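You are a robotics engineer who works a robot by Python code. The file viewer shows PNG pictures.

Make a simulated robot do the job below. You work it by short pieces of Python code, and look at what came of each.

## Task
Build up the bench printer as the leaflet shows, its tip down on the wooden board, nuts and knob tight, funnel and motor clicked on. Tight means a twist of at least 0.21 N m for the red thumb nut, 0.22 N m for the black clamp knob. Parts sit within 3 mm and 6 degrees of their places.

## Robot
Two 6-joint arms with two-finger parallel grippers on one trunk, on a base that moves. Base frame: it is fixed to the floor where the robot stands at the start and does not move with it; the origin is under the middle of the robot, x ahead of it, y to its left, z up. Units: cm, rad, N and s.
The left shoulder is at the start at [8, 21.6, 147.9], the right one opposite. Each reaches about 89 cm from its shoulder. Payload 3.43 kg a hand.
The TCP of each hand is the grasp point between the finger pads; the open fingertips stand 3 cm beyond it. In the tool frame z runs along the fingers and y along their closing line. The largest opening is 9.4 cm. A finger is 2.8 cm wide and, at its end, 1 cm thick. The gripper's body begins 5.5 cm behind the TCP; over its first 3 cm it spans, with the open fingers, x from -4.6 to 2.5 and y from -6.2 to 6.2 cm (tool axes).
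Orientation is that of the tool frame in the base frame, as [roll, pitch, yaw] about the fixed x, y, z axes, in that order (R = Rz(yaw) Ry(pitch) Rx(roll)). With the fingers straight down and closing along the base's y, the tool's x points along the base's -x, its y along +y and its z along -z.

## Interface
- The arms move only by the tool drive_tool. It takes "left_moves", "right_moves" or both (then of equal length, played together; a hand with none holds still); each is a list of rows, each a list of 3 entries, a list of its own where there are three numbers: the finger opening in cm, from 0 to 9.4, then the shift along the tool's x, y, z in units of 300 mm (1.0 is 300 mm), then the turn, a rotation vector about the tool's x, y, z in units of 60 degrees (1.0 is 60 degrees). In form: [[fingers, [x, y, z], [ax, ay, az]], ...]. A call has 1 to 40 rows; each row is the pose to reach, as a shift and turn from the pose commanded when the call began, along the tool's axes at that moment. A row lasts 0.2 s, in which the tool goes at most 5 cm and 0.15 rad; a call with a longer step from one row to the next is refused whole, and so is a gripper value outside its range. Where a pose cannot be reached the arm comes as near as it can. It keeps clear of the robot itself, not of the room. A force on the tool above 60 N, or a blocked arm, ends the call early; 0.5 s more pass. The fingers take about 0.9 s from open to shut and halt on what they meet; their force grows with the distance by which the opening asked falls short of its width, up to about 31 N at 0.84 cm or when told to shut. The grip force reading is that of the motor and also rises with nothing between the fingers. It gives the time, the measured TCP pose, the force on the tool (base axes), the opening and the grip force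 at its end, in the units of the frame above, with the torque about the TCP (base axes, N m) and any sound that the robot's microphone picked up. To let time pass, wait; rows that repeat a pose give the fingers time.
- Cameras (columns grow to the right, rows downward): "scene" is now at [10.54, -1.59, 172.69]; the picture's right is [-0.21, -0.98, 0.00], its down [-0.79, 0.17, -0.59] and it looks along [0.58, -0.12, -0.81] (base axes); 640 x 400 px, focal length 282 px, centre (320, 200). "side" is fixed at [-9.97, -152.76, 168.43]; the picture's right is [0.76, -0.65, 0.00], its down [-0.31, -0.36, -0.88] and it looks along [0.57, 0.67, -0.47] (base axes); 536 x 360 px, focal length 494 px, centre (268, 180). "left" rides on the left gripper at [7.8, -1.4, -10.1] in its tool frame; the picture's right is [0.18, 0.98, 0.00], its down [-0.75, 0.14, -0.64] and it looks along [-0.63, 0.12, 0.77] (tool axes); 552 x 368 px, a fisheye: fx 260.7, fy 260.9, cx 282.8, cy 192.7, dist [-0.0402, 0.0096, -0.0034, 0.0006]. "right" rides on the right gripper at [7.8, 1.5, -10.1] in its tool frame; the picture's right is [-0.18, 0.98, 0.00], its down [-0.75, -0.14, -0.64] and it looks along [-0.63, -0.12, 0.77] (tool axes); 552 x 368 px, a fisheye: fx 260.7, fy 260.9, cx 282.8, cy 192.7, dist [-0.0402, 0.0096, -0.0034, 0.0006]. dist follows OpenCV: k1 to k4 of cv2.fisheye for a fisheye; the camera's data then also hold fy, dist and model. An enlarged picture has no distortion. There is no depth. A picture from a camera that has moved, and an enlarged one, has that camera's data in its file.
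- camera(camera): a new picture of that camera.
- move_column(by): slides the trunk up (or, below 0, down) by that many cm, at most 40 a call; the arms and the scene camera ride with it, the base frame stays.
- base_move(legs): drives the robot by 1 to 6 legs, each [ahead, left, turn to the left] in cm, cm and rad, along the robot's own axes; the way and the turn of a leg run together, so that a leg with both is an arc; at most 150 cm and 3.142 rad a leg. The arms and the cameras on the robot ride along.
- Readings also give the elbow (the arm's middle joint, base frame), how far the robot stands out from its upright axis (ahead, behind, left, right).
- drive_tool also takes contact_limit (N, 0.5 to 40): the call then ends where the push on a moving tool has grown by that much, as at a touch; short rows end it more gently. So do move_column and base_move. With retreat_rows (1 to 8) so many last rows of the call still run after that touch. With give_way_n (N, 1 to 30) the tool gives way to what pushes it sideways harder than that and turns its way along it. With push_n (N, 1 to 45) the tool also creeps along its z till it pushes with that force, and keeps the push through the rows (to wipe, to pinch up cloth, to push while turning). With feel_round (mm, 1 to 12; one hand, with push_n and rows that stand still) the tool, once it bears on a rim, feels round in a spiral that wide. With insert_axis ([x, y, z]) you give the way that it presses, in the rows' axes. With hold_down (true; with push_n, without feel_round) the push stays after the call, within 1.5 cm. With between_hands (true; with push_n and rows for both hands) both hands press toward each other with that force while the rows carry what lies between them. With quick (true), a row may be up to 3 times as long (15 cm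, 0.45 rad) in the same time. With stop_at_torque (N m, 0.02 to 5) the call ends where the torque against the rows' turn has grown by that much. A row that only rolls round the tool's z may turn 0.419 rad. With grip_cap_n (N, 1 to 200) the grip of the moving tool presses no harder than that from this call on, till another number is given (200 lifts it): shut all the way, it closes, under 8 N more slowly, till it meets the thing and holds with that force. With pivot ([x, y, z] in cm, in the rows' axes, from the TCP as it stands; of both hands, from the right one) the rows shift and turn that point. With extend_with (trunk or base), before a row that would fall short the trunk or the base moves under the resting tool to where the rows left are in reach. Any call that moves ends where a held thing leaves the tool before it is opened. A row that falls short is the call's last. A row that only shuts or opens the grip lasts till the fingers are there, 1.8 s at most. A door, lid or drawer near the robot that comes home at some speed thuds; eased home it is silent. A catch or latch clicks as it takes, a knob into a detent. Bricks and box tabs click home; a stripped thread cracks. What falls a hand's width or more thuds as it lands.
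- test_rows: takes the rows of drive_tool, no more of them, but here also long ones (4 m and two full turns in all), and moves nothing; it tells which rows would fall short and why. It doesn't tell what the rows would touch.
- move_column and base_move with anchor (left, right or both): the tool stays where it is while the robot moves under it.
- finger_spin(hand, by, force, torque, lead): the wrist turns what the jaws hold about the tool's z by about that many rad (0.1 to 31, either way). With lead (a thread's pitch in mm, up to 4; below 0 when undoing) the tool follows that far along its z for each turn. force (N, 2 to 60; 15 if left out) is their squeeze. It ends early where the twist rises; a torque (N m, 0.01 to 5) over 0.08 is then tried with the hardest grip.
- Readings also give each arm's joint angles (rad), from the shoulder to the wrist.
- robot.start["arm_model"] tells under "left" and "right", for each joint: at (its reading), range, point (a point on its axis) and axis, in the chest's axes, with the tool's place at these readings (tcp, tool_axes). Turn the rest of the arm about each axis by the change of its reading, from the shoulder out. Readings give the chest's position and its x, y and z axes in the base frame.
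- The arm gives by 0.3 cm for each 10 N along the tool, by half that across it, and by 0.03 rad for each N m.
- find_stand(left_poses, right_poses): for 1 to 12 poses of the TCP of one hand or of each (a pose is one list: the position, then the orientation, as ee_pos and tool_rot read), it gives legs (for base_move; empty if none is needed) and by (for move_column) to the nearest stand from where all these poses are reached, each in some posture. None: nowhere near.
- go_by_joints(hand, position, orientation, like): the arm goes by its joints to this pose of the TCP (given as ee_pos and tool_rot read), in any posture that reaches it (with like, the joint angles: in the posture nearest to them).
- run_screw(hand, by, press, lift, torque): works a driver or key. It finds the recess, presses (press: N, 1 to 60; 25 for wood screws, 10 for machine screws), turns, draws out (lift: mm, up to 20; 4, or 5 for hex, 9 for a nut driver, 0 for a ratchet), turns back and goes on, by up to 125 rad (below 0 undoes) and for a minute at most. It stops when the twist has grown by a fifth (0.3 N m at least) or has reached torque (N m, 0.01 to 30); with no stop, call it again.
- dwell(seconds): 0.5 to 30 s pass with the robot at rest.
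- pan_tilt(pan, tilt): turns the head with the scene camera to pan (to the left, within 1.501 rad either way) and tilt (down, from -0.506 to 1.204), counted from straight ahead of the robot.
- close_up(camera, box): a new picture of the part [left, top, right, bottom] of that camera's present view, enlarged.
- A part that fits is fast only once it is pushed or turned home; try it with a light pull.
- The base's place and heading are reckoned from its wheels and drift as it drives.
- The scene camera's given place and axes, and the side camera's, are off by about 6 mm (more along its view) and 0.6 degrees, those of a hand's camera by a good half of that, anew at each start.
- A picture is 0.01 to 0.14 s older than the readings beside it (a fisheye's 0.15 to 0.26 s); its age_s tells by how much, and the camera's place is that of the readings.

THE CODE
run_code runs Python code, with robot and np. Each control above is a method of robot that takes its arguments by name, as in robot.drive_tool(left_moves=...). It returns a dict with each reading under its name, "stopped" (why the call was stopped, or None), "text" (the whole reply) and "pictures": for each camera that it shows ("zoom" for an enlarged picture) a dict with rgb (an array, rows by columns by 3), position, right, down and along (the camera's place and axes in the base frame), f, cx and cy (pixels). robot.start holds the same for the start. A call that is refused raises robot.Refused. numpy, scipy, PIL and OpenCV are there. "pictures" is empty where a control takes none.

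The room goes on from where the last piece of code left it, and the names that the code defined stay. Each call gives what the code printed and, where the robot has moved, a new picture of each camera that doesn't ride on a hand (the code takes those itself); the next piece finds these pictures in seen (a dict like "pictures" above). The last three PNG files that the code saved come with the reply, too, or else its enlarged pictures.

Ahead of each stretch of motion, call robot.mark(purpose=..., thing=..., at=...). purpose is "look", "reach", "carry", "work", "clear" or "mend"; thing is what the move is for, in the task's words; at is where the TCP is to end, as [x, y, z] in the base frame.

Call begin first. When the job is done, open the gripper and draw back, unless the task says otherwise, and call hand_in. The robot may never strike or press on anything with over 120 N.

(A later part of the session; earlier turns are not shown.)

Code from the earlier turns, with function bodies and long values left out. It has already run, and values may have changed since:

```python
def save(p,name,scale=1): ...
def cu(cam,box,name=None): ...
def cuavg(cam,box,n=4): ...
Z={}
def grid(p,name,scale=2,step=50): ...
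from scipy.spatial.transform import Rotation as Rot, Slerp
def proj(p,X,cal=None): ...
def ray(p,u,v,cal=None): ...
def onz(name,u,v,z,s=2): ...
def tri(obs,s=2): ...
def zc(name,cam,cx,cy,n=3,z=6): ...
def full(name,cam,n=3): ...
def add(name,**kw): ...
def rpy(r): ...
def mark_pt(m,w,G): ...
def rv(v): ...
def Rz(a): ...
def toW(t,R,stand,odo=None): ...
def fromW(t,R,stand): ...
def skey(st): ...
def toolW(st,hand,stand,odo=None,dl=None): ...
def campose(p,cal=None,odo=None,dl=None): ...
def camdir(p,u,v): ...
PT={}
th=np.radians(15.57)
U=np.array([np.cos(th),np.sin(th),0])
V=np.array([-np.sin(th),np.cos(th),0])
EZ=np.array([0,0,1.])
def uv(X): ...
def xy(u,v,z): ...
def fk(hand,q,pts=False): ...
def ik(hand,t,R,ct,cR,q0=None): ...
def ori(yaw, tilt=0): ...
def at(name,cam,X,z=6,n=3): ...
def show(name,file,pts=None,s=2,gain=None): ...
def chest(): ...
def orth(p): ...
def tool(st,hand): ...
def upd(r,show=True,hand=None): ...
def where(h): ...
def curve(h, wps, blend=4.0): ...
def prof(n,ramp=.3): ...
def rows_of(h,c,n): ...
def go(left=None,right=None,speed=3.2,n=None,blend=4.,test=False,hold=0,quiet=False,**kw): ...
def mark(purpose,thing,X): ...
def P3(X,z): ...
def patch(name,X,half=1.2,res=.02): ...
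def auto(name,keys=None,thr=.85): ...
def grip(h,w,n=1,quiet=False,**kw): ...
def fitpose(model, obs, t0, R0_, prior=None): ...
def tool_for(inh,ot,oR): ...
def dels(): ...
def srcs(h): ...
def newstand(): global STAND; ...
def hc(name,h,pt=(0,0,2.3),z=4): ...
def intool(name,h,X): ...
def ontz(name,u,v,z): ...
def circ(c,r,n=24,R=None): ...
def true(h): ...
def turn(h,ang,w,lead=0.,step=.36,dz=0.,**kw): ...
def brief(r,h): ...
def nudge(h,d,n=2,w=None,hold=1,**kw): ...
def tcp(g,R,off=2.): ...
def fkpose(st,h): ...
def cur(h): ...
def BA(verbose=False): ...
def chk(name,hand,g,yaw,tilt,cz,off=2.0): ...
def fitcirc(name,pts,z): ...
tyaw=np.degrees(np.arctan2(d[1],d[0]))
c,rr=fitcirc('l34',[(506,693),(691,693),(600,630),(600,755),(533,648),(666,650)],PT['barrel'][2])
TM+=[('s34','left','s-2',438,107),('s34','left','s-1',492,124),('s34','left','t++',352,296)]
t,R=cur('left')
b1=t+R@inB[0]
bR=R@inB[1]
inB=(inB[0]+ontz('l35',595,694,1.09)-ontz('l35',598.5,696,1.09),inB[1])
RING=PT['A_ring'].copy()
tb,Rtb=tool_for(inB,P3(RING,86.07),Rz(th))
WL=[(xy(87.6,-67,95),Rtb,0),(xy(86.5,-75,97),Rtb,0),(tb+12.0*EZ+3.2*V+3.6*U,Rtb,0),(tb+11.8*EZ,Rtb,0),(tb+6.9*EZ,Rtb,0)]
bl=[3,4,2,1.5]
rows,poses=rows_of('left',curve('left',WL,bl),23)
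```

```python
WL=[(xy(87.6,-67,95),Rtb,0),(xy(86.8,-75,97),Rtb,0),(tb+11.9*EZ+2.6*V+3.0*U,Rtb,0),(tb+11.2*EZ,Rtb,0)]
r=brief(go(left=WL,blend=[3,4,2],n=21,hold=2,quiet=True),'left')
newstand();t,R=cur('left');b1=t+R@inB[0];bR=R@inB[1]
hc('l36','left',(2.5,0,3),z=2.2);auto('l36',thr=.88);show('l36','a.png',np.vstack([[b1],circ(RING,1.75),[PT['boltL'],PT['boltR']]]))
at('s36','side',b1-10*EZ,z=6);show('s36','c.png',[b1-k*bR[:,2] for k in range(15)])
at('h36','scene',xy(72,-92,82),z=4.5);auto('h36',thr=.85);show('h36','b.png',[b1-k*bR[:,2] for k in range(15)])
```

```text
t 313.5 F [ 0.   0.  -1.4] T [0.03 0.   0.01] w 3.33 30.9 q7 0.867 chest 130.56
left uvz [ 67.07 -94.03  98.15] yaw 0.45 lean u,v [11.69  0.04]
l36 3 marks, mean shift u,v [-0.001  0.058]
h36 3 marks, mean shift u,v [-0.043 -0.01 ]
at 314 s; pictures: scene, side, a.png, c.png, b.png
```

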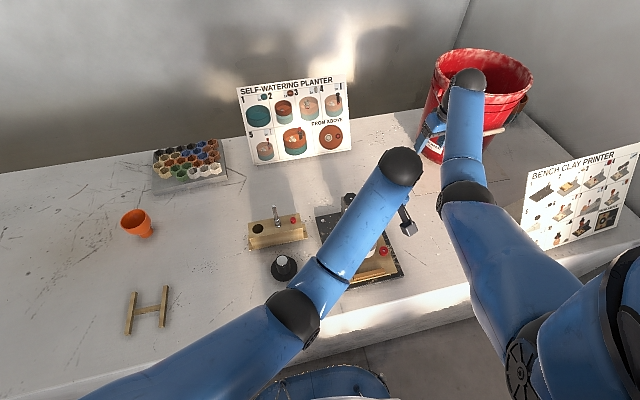

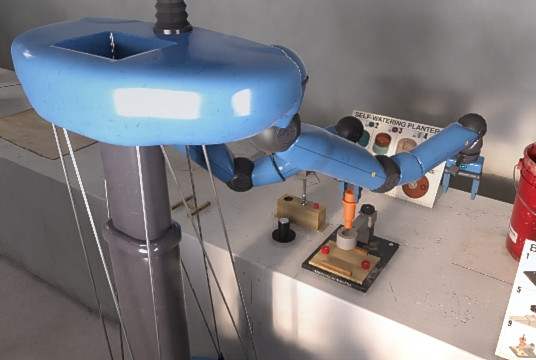

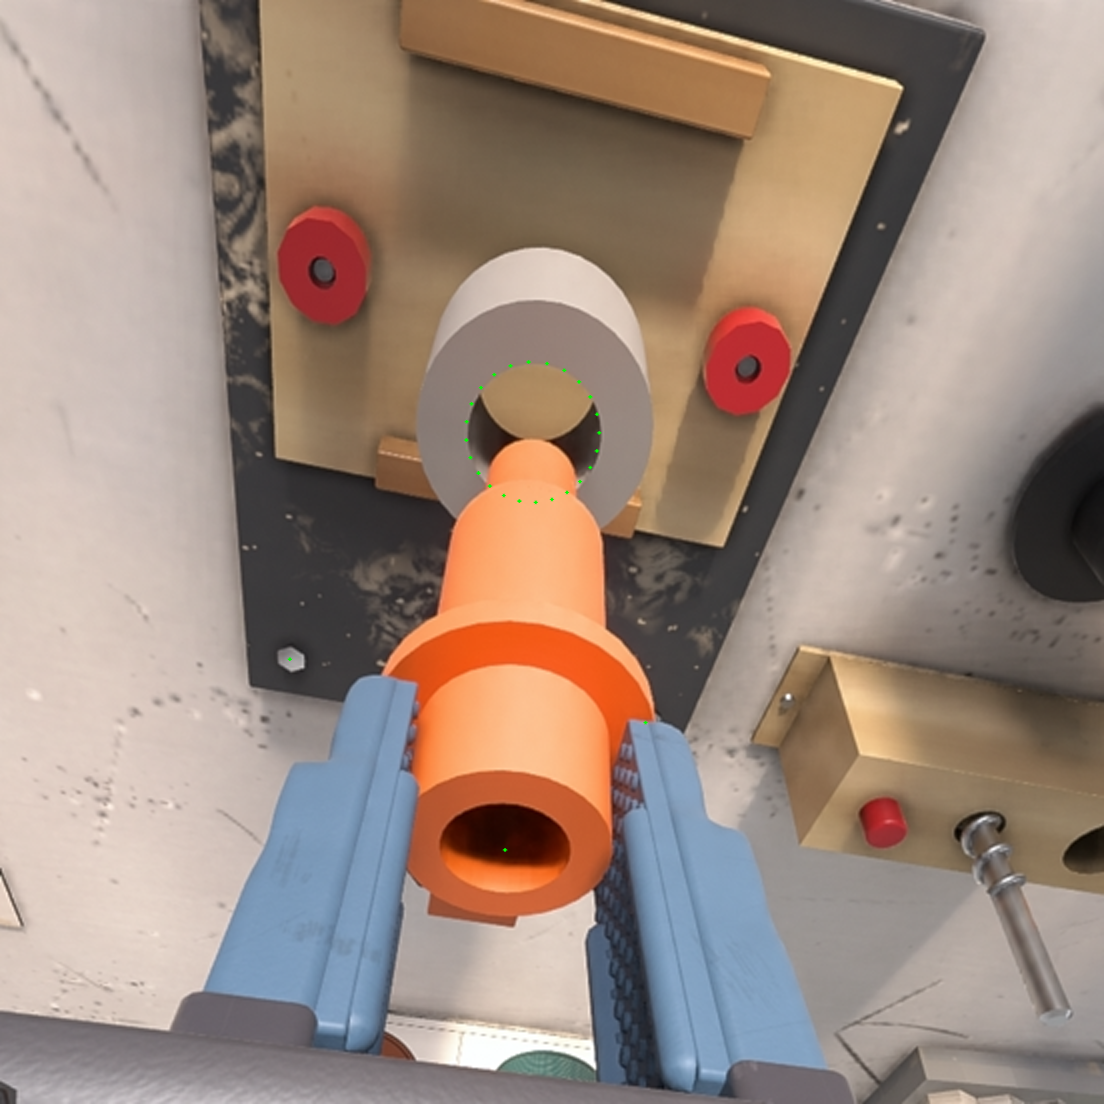

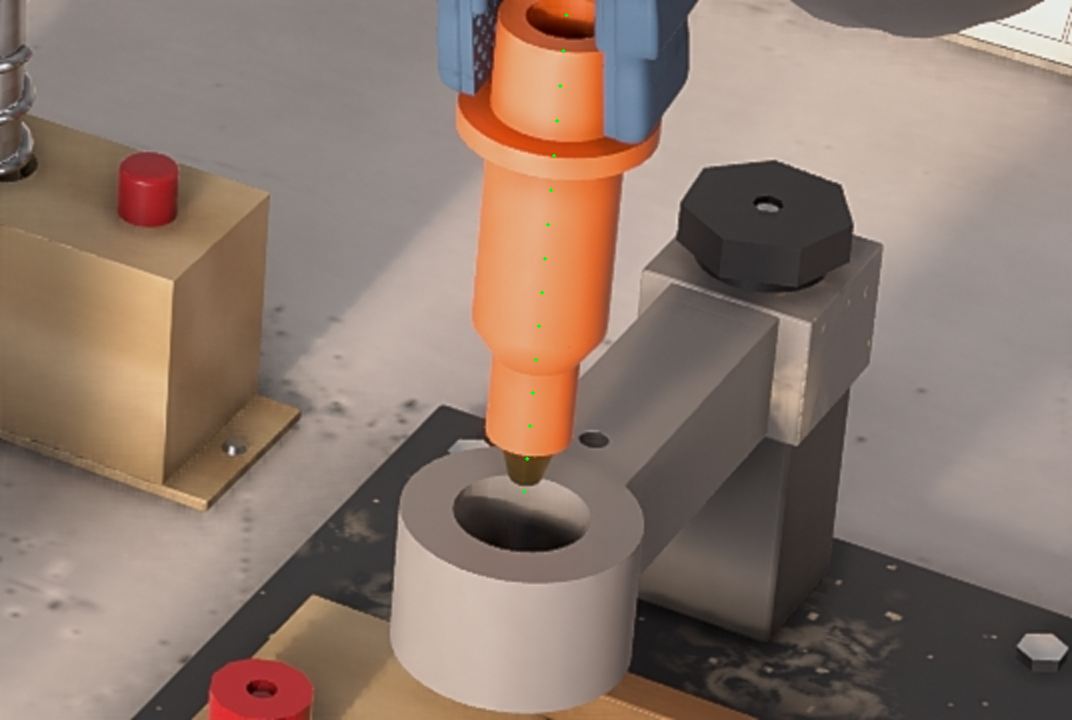

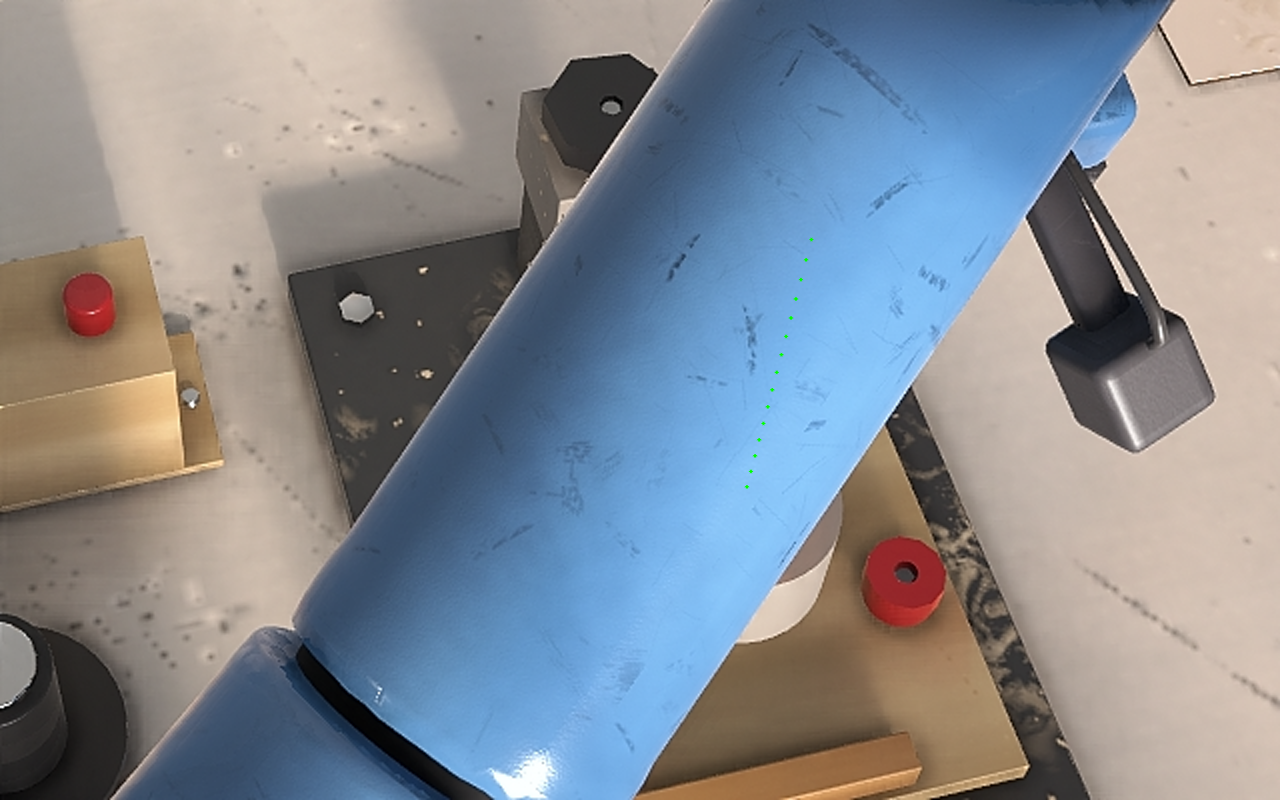

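```python
c,rr=fitcirc('l36',[(467,432),(601,434),(535,363),(486,382),(583,385),(479,474),(589,474)],RING[2]);print(uv(c),rr)
add('l36',A_ring=proj(Z['l36'],c)*2,boltR=(291,659),B_FL=(903,88),B_BL=(723,548),B_BR=(275,457),rack_FR=(860,755),rack_BR=(800,846),auger=(1056,1018),N_L=(748,369.5),N_R=(322,272))
add('h34',N_L=(533,708),N_R=(961,611));add('s36',N_L=(262,689),A_pin=(594,439));add('h36',boltL=(356,306),rack_FR=(174,370),rack_BR=(144,237),B_FR=(1028,765),N_R=(905,571))
BA();dels();RING=PT['A_ring'].copy()
t,R=cur('left');b1=t+R@inB[0];bR=R@inB[1];print(uv(b1-9*bR[:,2]-RING),np.degrees(Rot.from_matrix(Rz(-th)@bR).as_rotvec()),uv(PT['A_pin']-RING))
tb,Rtb=tool_for(inB,P3(RING,86.07),Rz(th))
r=brief(go(left=[(tb+9.5*EZ,Rtb,0),(tb-.1*EZ,Rtb,0)],n=24,blend=.5,contact_limit=7,quiet=True),'left')
t,R=cur('left');b1=t+R@inB[0];bR=R@inB[1];print(uv(b1-RING),b1[2])
hc('l37','left',(2.5,0,3),z=2.2);auto('l37',thr=.88);show('l37','a.png',[b1])
at('s37','side',P3(RING,79.5),z=6);show('s37','c.png',[b1,P3(RING,72.42)])
```

```text
[ 67.482 -94.006  82.509] 1.7655766295722106
rms 0.5056127156098649 bad [('s2_rg', 't++', np.float64(3.6))]
odo 15 [-0.587  0.525] -0.0082 [0.069 0.069 0.001]
(64.0, 'left') [ 0.002 -0.01  -0.011] [ 0.019  0.014 -0.195]
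(64.0, 'scene') [-0.002  0.01   0.01 ] [ 0.239 -0.042  0.313]
[ 0.091 -0.03   5.622] [-0.     0.046  0.167] [ 4.335  0.005 -0.117]
t 319.1 F [ 1.8 -1.1  2.3] T [-0.01 -0.01  0.05] w 3.33 31.3 q7 0.909 chest 130.56
left uvz [ 66.83 -93.95  87.01] yaw -0.17 lean u,v [11.85 -0.22]
[-0.156  0.079  3.497] 85.99768076360243
l37 2 marks, mean shift u,v [0.002 0.046]
at 319 s; pictures: scene, side, a.png, c.png
```

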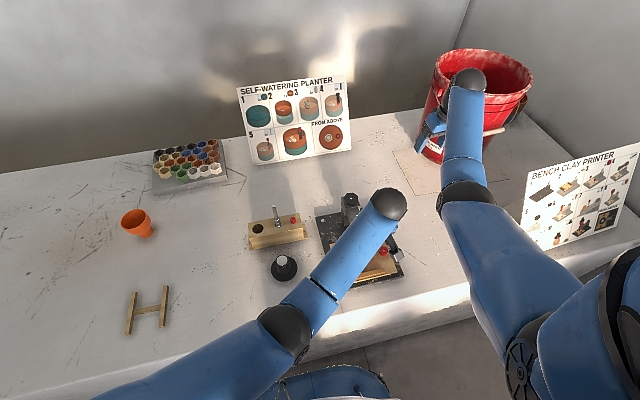

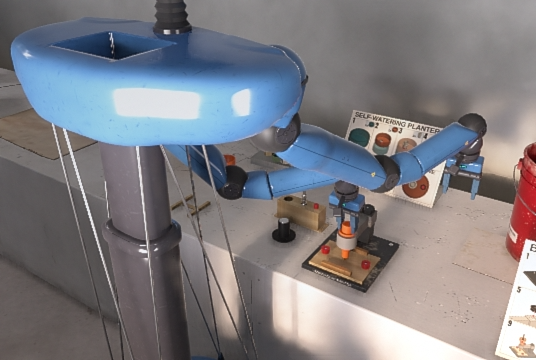

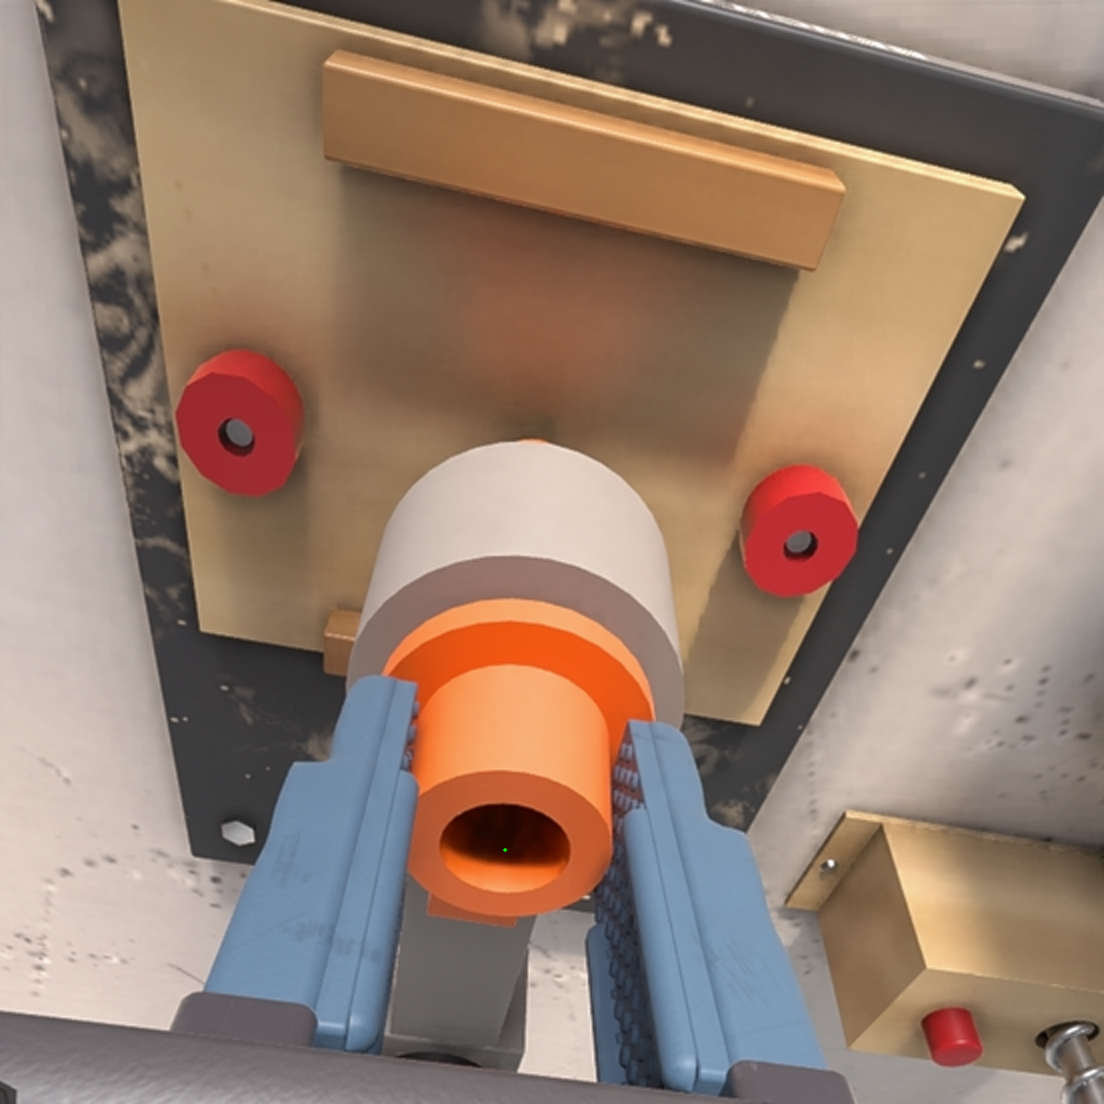

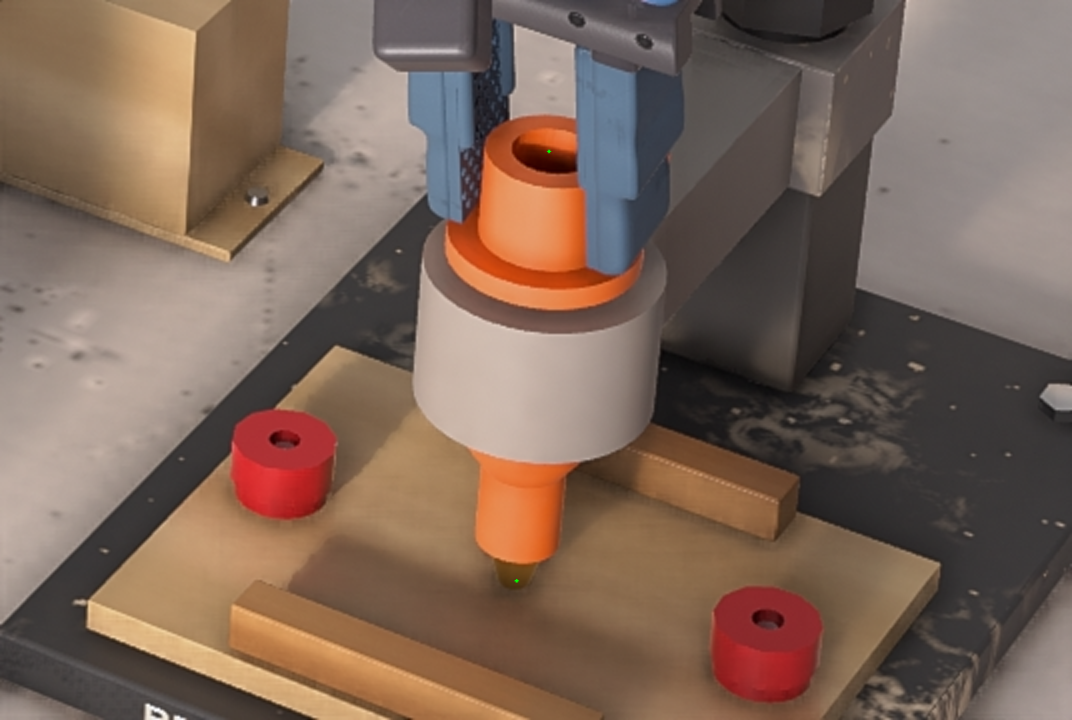

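```python
add('l37',boltR=(238,832),B_FL=(1025,199),B_BL=(760,726),B_BR=(200,632),rack_FR=(926,969),N_L=(800,544),N_R=(236,436))
TM+=[('s37','left','s-2',576,19),('s37','left','s-1',644,41)];add('s37',N_R=(767,619))
BA();dels()
t,R=cur('left');b1=t+R@inB[0];bR=R@inB[1];print(uv(b1-RING),uv(b1+bR@[4.335,0,-2.6]-PT['A_pin']),np.degrees(Rot.from_matrix(Rz(-th)@bR).as_rotvec()))
print(uv(PT['pin']),PT['rack_FR'][2])
c,rr=fitcirc('h35',[(1091,463),(1157,462),(1123,436),(1125,489)],PT['pin'][2]-.1);print(uv(c),rr)
for tl,yw in((12,0),(12,-20),(0,-20)):
    chk('pin pick','left',(82.4,-75,78.5),yw,tl,130.56,2.3);chk('pin over','left',(71.8,-94,88.5),yw,tl,130.56,2.3);chk('pin in','left',(71.8,-94,84.4),yw,tl,130.56,2.3)
```

```text
rms 0.5082197780438731 bad [('s2_rg', 't++', np.float64(3.6))]
odo 15 [-0.562  0.503] -0.008 [0.062 0.06  0.001]
(66.0, 'left') [ 0.017 -0.021  0.018] [0.042 0.412 0.056]
[-0.12   0.031  3.515] [-0.116 -0.009  1.039] [-0.126 -0.088 -0.388]
[ 82.405 -75.02   78.991] 77.480006301347
[ 82.476 -75.046  78.891] 0.8631015202430417
pin pick    left  cz130.56 err0.00 marg0.53 [-0.47  0.55  1.1  -0.1  -1.47  0.5 ] elbow [ 50. -60. 102.] wrist [ 78. -75. 101.]
pin over    left  cz130.56 err0.00 marg0.30 [-0.86  0.72  1.13 -0.16 -1.71  0.85] elbow [ 47. -70. 106.] wrist [ 67. -94. 111.]
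pin in      left  cz130.56 err0.00 marg0.41 [-0.86  0.7   1.03 -0.16 -1.6   0.87] elbow [ 47. -69. 105.] wrist [ 67. -94. 107.]
pin pick    left  cz130.56 err0.00 marg0.54 [-0.44  0.54  1.13 -0.03 -1.46  0.12] elbow [ 49. -59. 101.] wrist [ 78. -73. 101.]
pin over    left  cz130.56 err0.00 marg0.32 [-0.83  0.68  1.19 -0.1  -1.69  0.49] elbow [ 47. -69. 105.] wrist [ 67. -92. 111.]
pin in      left  cz130.56 err0.00 marg0.43 [-0.83  0.66  1.1  -0.1  -1.58  0.5 ] elbow [ 47. -68. 104.] wrist [ 67. -92. 107.]
pin pick    left  cz130.56 err0.00 marg0.46 [-0.43  0.72  0.82  0.   -1.54  0.11] elbow [ 54. -61. 106.] wrist [ 82. -75. 101.]
pin over    left  cz130.56 err0.00 marg0.25 [-0.8   0.84  0.92  0.   -1.76  0.47] elbow [ 50. -71. 109.] wrist [ 72. -94. 111.]
pin in      left  cz130.56 err0.00 marg0.38 [-0.8   0.84  0.79  0.   -1.63  0.47] elbow [ 50. -71. 109.] wrist [ 72. -94. 107.]
at 319 s; pictures: none, as the robot has not moved
```

```python
for uvp in[(130,187),(199,122),(60,140)]:
    p=Z['s_rg'];t0,R0_=toolW(p['state'],'right',0);o,d=ray(p,uvp[0]/2,uvp[1]/2);o=R0_.T@(o-t0);d=R0_.T@d;print('camera box',o+d*(0.0-o[1])/d[1])
r=brief(nudge('left',(.11,-.03,.04),n=2,hold=0),'left')
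mark('clear','orange barrel with the tip',P3(t,91))
r=grip('left',4.6,quiet=True)
t,R=cur('left');PIN=PT['pin'].copy();Rp=ori(-75,0)
mark('reach','red pin',P3(PIN,80.7))
WL=[(P3(t,91.5),R,4.6),(P3(PIN,90),Rp,3.8),(P3(PIN,84),Rp,3.8)]
go(left=WL,blend=[1.8,4],speed=3.8,test=True)
```

```text
camera box [  9.289   0.    -10.135]
camera box [  7.472   0.    -11.184]
camera box [ 10.678   0.    -11.722]
t 319.5 F [0.4 0.6 1. ] T [-0.01 -0.04  0.  ] w 3.33 30.9 q7 0.909 chest 130.56
left uvz [ 66.88 -94.02  87.02] yaw -0.15 lean u,v [11.8  -0.11]
left 17 rows; ik err 0.0 margin 0.16 elbow z 103.0 q [-0.43  0.71  0.    0.95  0.   -1.66 -0.85]
every row is in reach
at 321 s; pictures: scene, side
```

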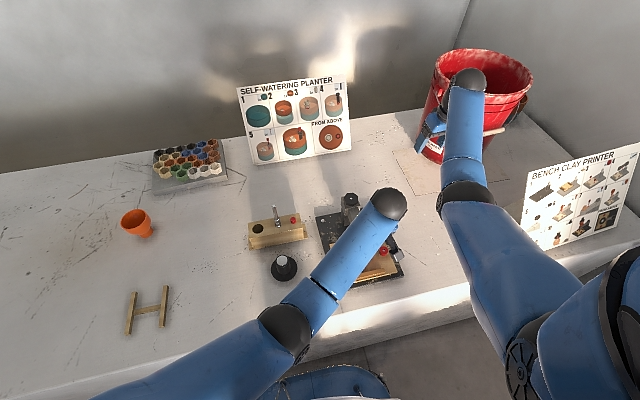

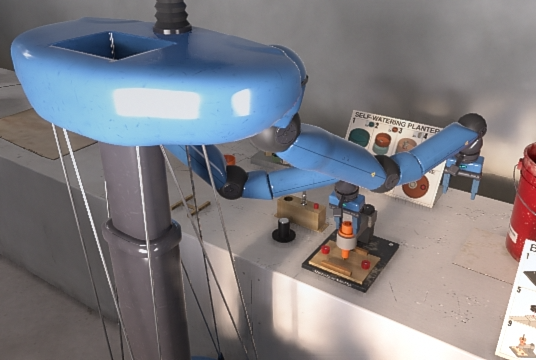

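```python
r=brief(go(left=WL,blend=[1.8,4],speed=3.6,hold=2,quiet=True),'left')
newstand()
hc('l38','left',(1.5,0,3),z=2.2);t,R=cur('left');show('l38','a.png',[PT[k] for k in('pin','rack_FR','rack_BR','auger','boltL')])
at('h38','scene',xy(72,-92,82),z=6);auto('h38',thr=.85);show('h38','b.png',[P3(PT['A_pin'],83.42),P3(RING,86.02)])
at('s38','side',xy(72,-88,82),z=6);show('s38','c.png',[P3(PT['A_pin'],83.42),P3(RING,86.02)])
```

```text
t 324.7 F [ 0.5 -0.   0. ] T [ 0.01  0.01 -0.01] w 3.72 0.1 q7 -0.845 chest 130.56
left uvz [ 82.43 -74.86  84.22] yaw -74.69 lean u,v [ 0.21 -0.08]
h38 6 marks, mean shift u,v [-0.011 -0.076]
at 325 s; pictures: scene, side, a.png, b.png, c.png
```

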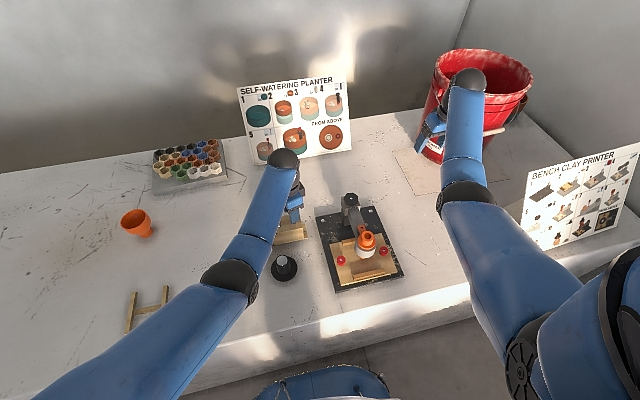

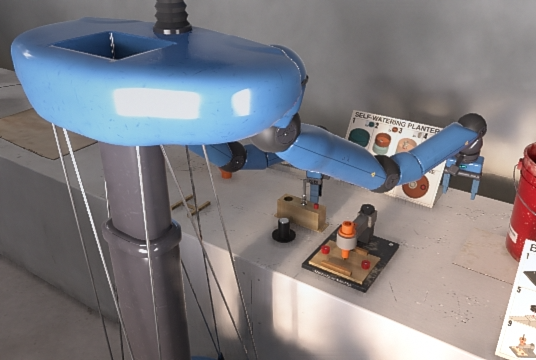

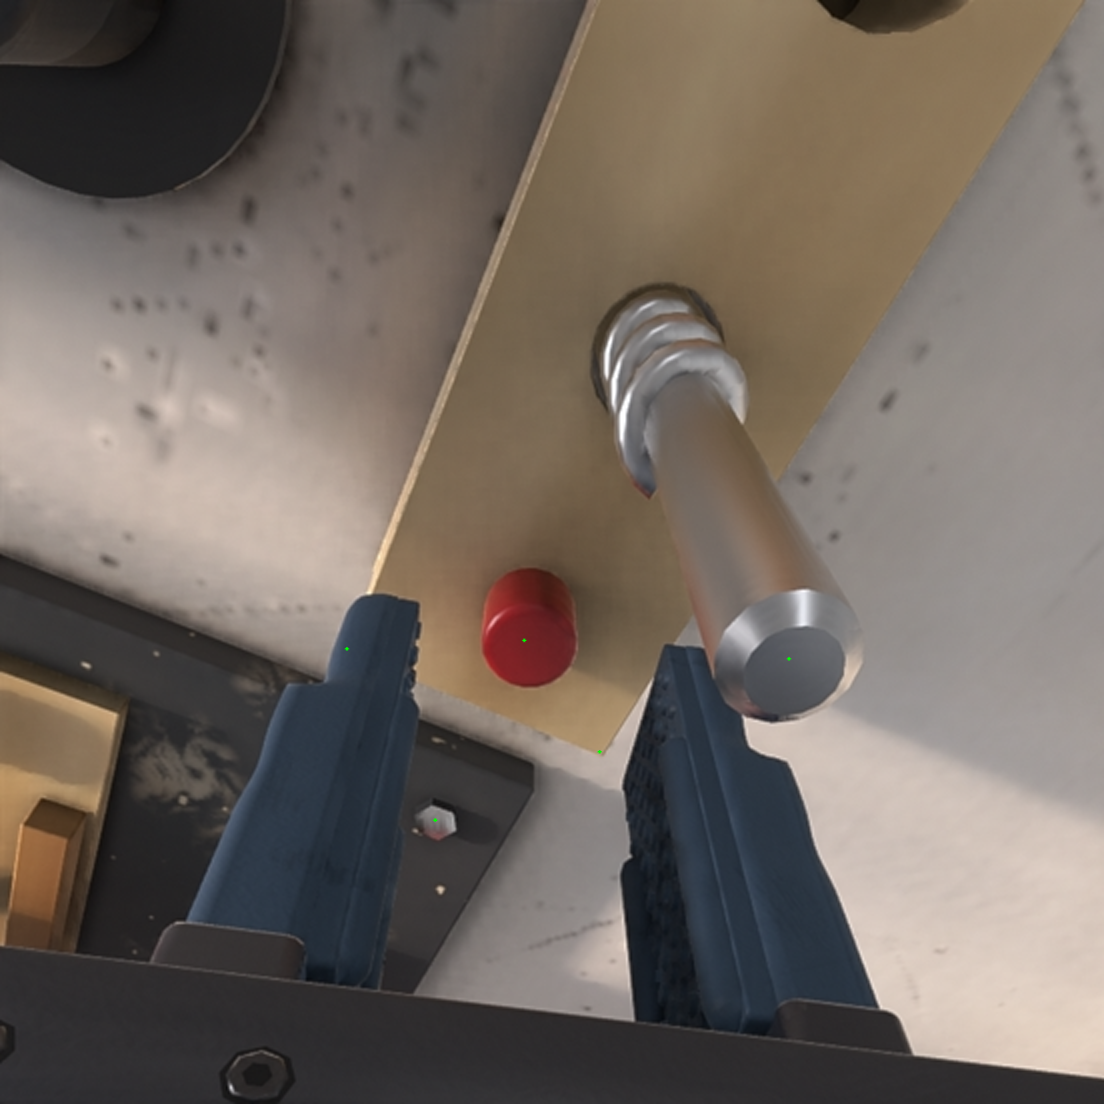

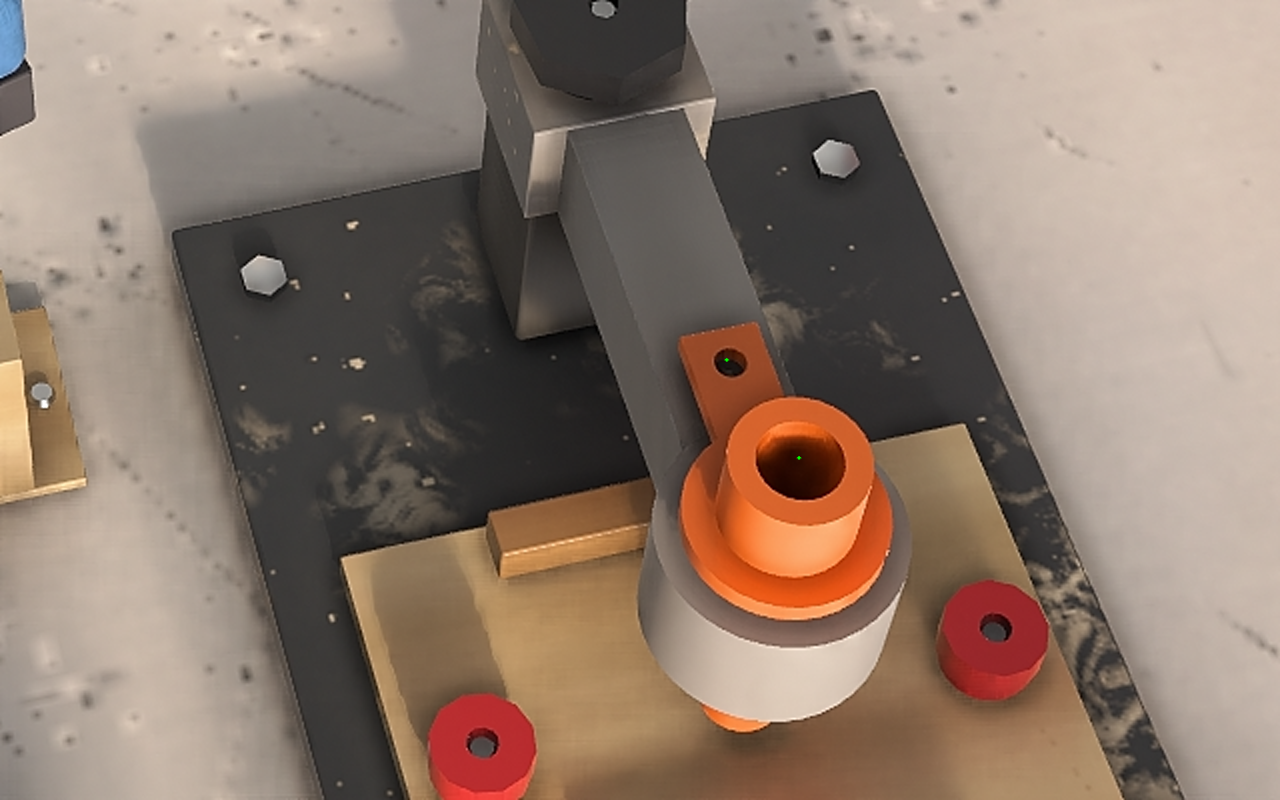

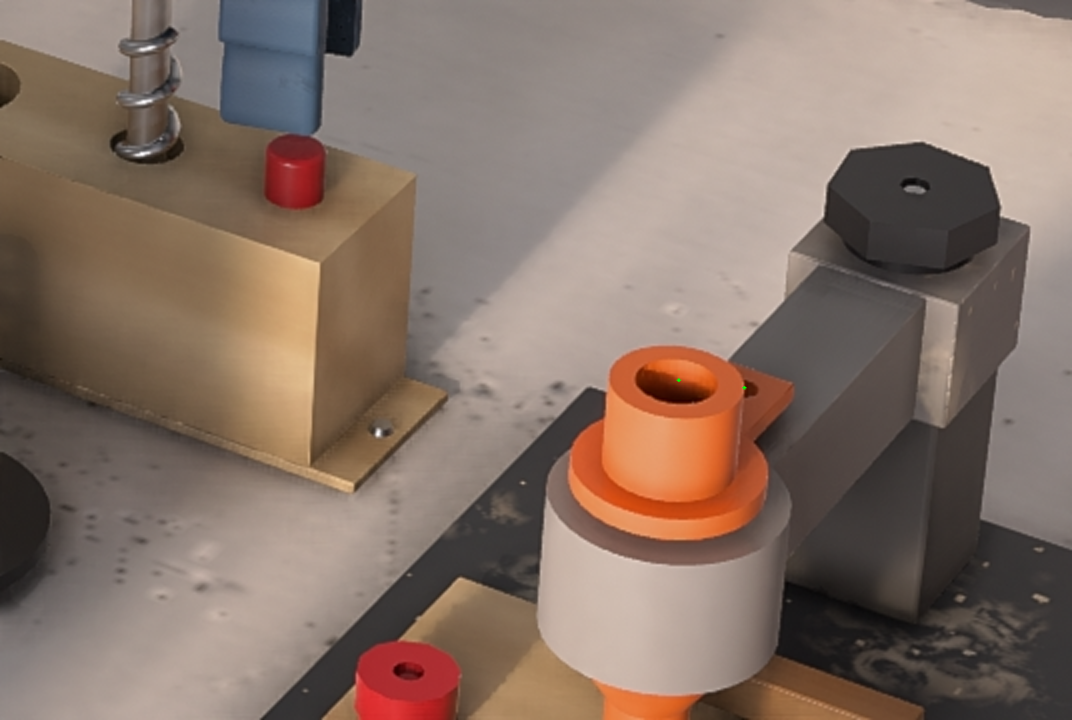

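```python
add('h38',boltL=(263,273),boltR=(836,156),N_L=(482.5,743),N_R=(996,628),B_BL=(340,558),B_BR=(966,423),T_hole=(730.5,362),T_top=(800.5,460))
add('s38',T_top=(676,381),T_hole=(745,388),N_L=(408,671))
add('l38',rack_BR=(603,756),boltL=(435,822),auger=(795,671),pin=(530,648),B_BL=(121,711));auto('l38',thr=.9)
BA();dels();print('tab',uv(PT['T_hole']-PT['A_pin']),'top',uv(PT['T_top']-PT['A_ring']),PT['T_top'][2],'pin',uv(PT['pin']),'auger',uv(PT['auger']))
PIN=PT['pin'].copy()
r=brief(go(left=[(P3(PIN,80.78),Rp,3.4)],n=6,hold=2,contact_limit=4,quiet=True),'left')
hc('l39','left',(0,0,2.5),z=4);t,R=cur('left');show('l39','a.png',np.vstack([circ(P3(t,PIN[2]-.1),.86,16),[PT['rack_BR']]]))
at('s39','side',PIN+3*EZ,z=6);show('s39','c.png')
```

```text
l38 2 marks, mean shift u,v [ 0.102 -0.122]
rms 0.5093522715684922 bad [('l2_rack', 'pin', np.float64(3.3)), ('s2_rg', 't++', np.float64(3.6))]
odo 16 [-0.659  0.516] -0.0065 [0.063 0.067 0.001]
(70.0, 'left') [-0.019  0.001  0.005] [0.065 0.145 0.053]
(70.0, 'scene') [ 0.019 -0.001  0.002] [ 0.291 -0.419 -0.062]
tab [-0.066 -0.02   1.055] top [-0.067  0.046  3.519] 86.01558084874704 pin [ 82.43  -75.03   78.977] auger [ 82.475 -70.041  87.816]
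t 326.9 F [-0.7 -0.   0. ] T [-0.02  0.02  0.  ] w 3.42 0.0 q7 -0.85 chest 130.56
left uvz [ 82.4  -75.13  80.75] yaw -75.07 lean u,v [ 0.07 -0.03]
at 327 s; pictures: scene, side, a.png, c.png
```

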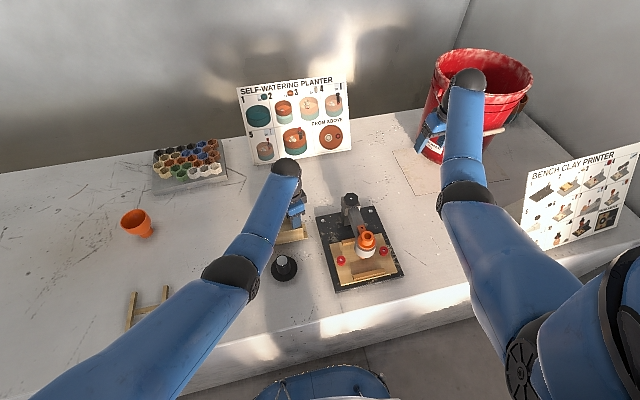

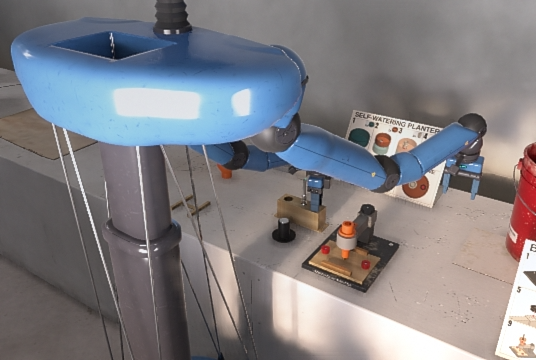

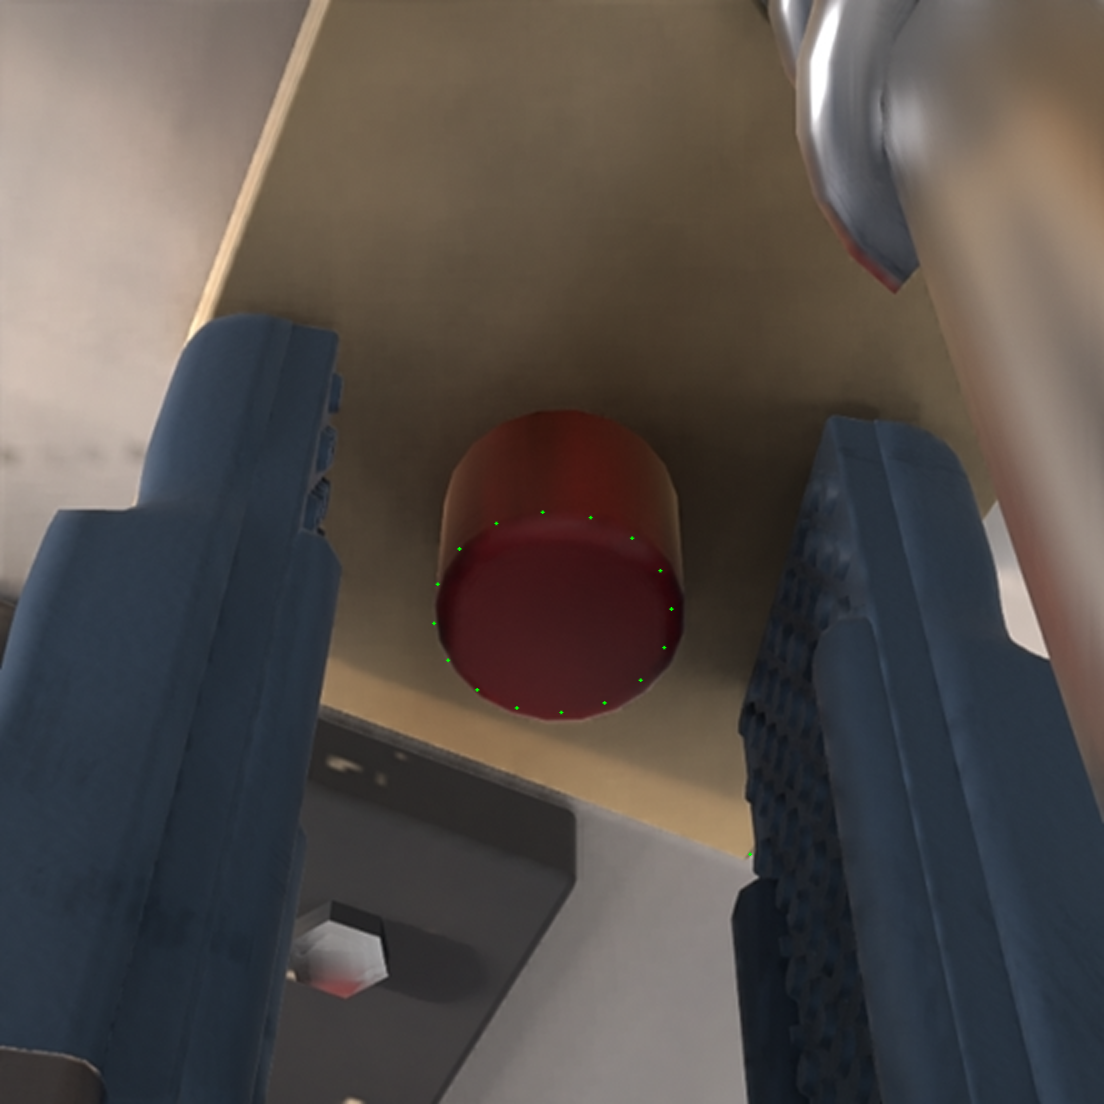

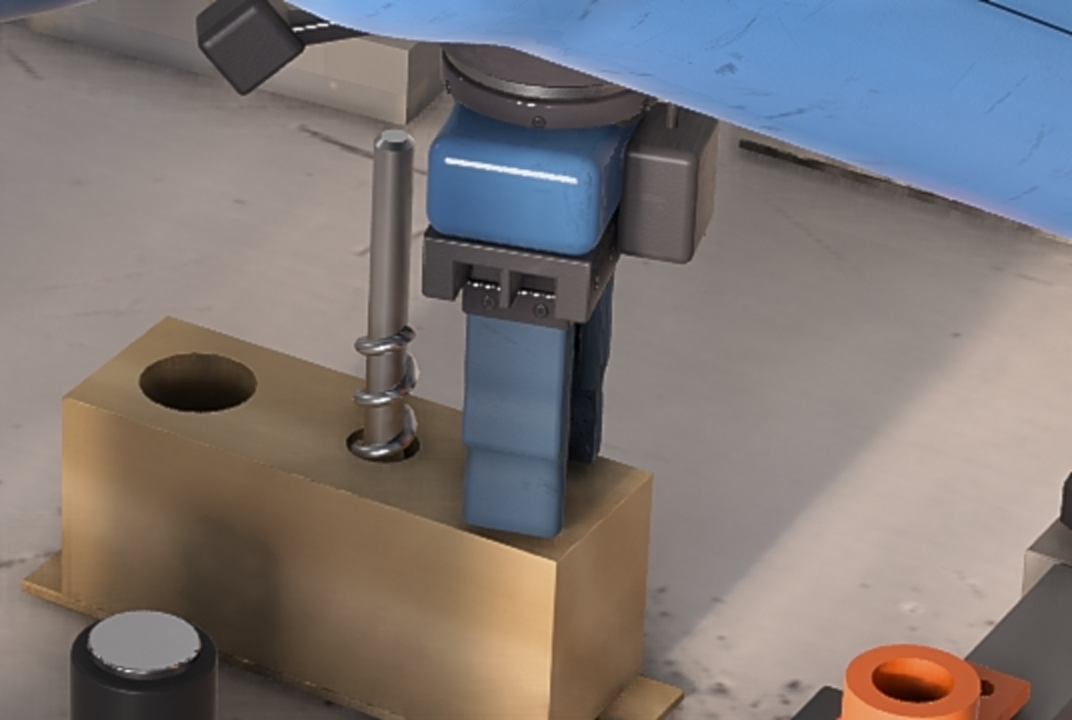

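```python
r=brief(grip('left',0,quiet=True),'left')
mark('carry','red pin',P3(PT['T_hole'],86.7))
t,R=cur('left');zhead=t[2]-PT['rack_FR'][2];print(zhead)
r=brief(go(left=[(t+7*EZ,R,0)],n=7,hold=1,quiet=True),'left')
t,R=cur('left');ax=[t+R@[0,0,zhead+k] for k in range(6)]
hc('l40','left',(0,0,4.5),z=4);show('l40','a.png',ax)
at('s40','side',t-4*EZ,z=6);show('s40','c.png',ax)
```

```text
t 327.6 F [-0.3 -0.4 -0.7] T [ 0.02 -0.01  0.01] w 1.62 30.9 q7 -0.85 chest 130.56
left uvz [ 82.29 -75.12  80.69] yaw -75.11 lean u,v [ 0.12 -0.04]
3.217751960687181
t 329.5 F [ 0.5  0.9 -0.6] T [0.03 0.   0.01] w 1.62 30.5 q7 -0.852 chest 130.56
left uvz [ 82.37 -75.01  87.79] yaw -75.1 lean u,v [0.11 0.  ]
at 330 s; pictures: scene, side, a.png, c.png
```

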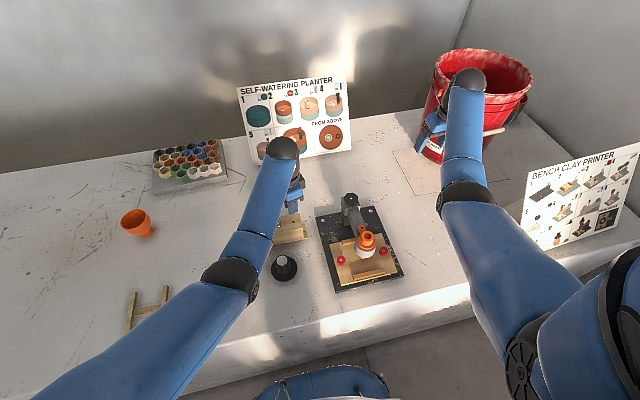

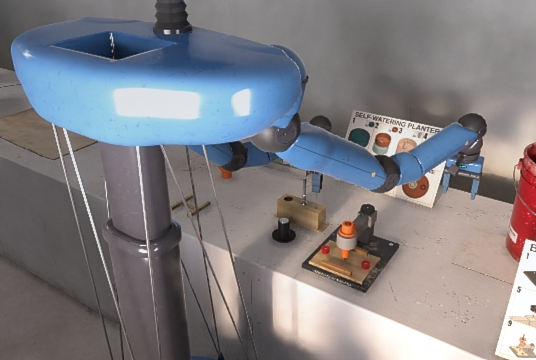

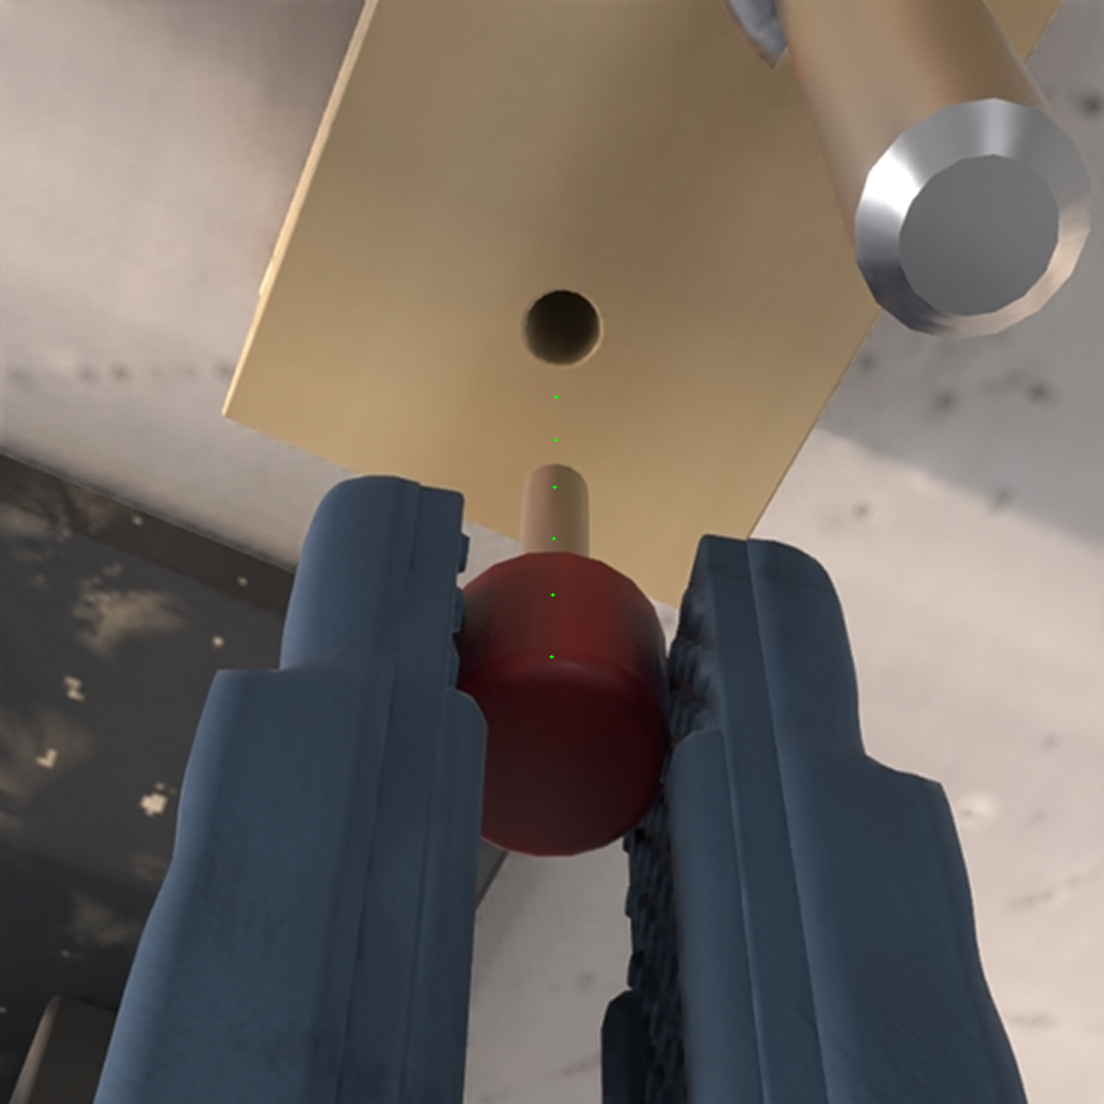

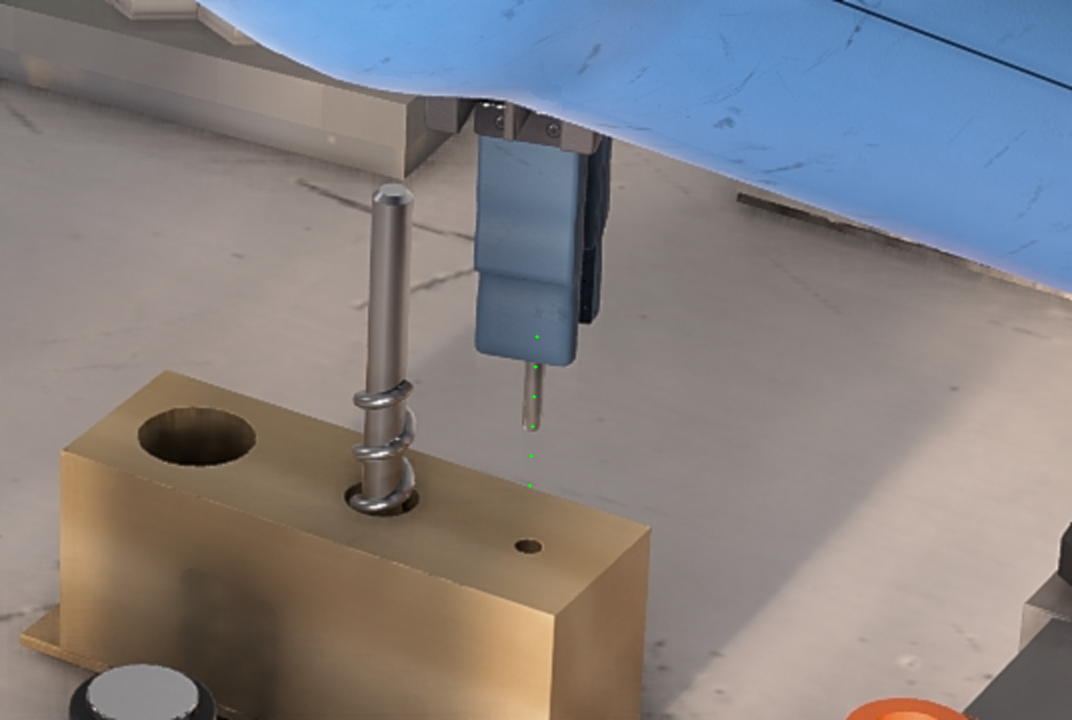

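```python
TH=PT['T_hole']*.65+PT['A_pin']*.35;Rp=ori(-10,0)
r=brief(go(left=[(P3(TH+2*U+3.5*V,91.9),ori(-17,0),0),(P3(TH,91.6),Rp,0),(P3(TH,90.3),Rp,0)],blend=[3,1],speed=3.4,hold=2,quiet=True),'left')
newstand();t,R=cur('left');ax=[t+R@[0,0,6.25],PT['T_hole'],PT['T_top']]
hc('l41','left',(1,0,5),z=3);auto('l41',thr=.9);show('l41','a.png',ax)
at('s41','side',t-6*EZ,z=6);show('s41','c.png',ax)
at('h41','scene',xy(72,-92,82),z=4.5);auto('h41',thr=.85);show('h41','b.png',ax)
```

```text
note: camera and TCP readings differ [ 0.041 -0.249 -0.018]
note: camera and TCP readings differ [ 0.041 -0.249 -0.017]
t 333.0 F [ 0.4  0.4 -0.2] T [0.02 0.   0.03] w 1.62 31.3 q7 0.651 chest 130.56
left uvz [ 71.72 -94.18  90.15] yaw -9.87 lean u,v [-0.24  0.28]
l41 3 marks, mean shift u,v [-0.112 -0.006]
h41 0 marks, mean shift u,v None
at 333 s; pictures: scene, side, a.png, c.png, b.png
```

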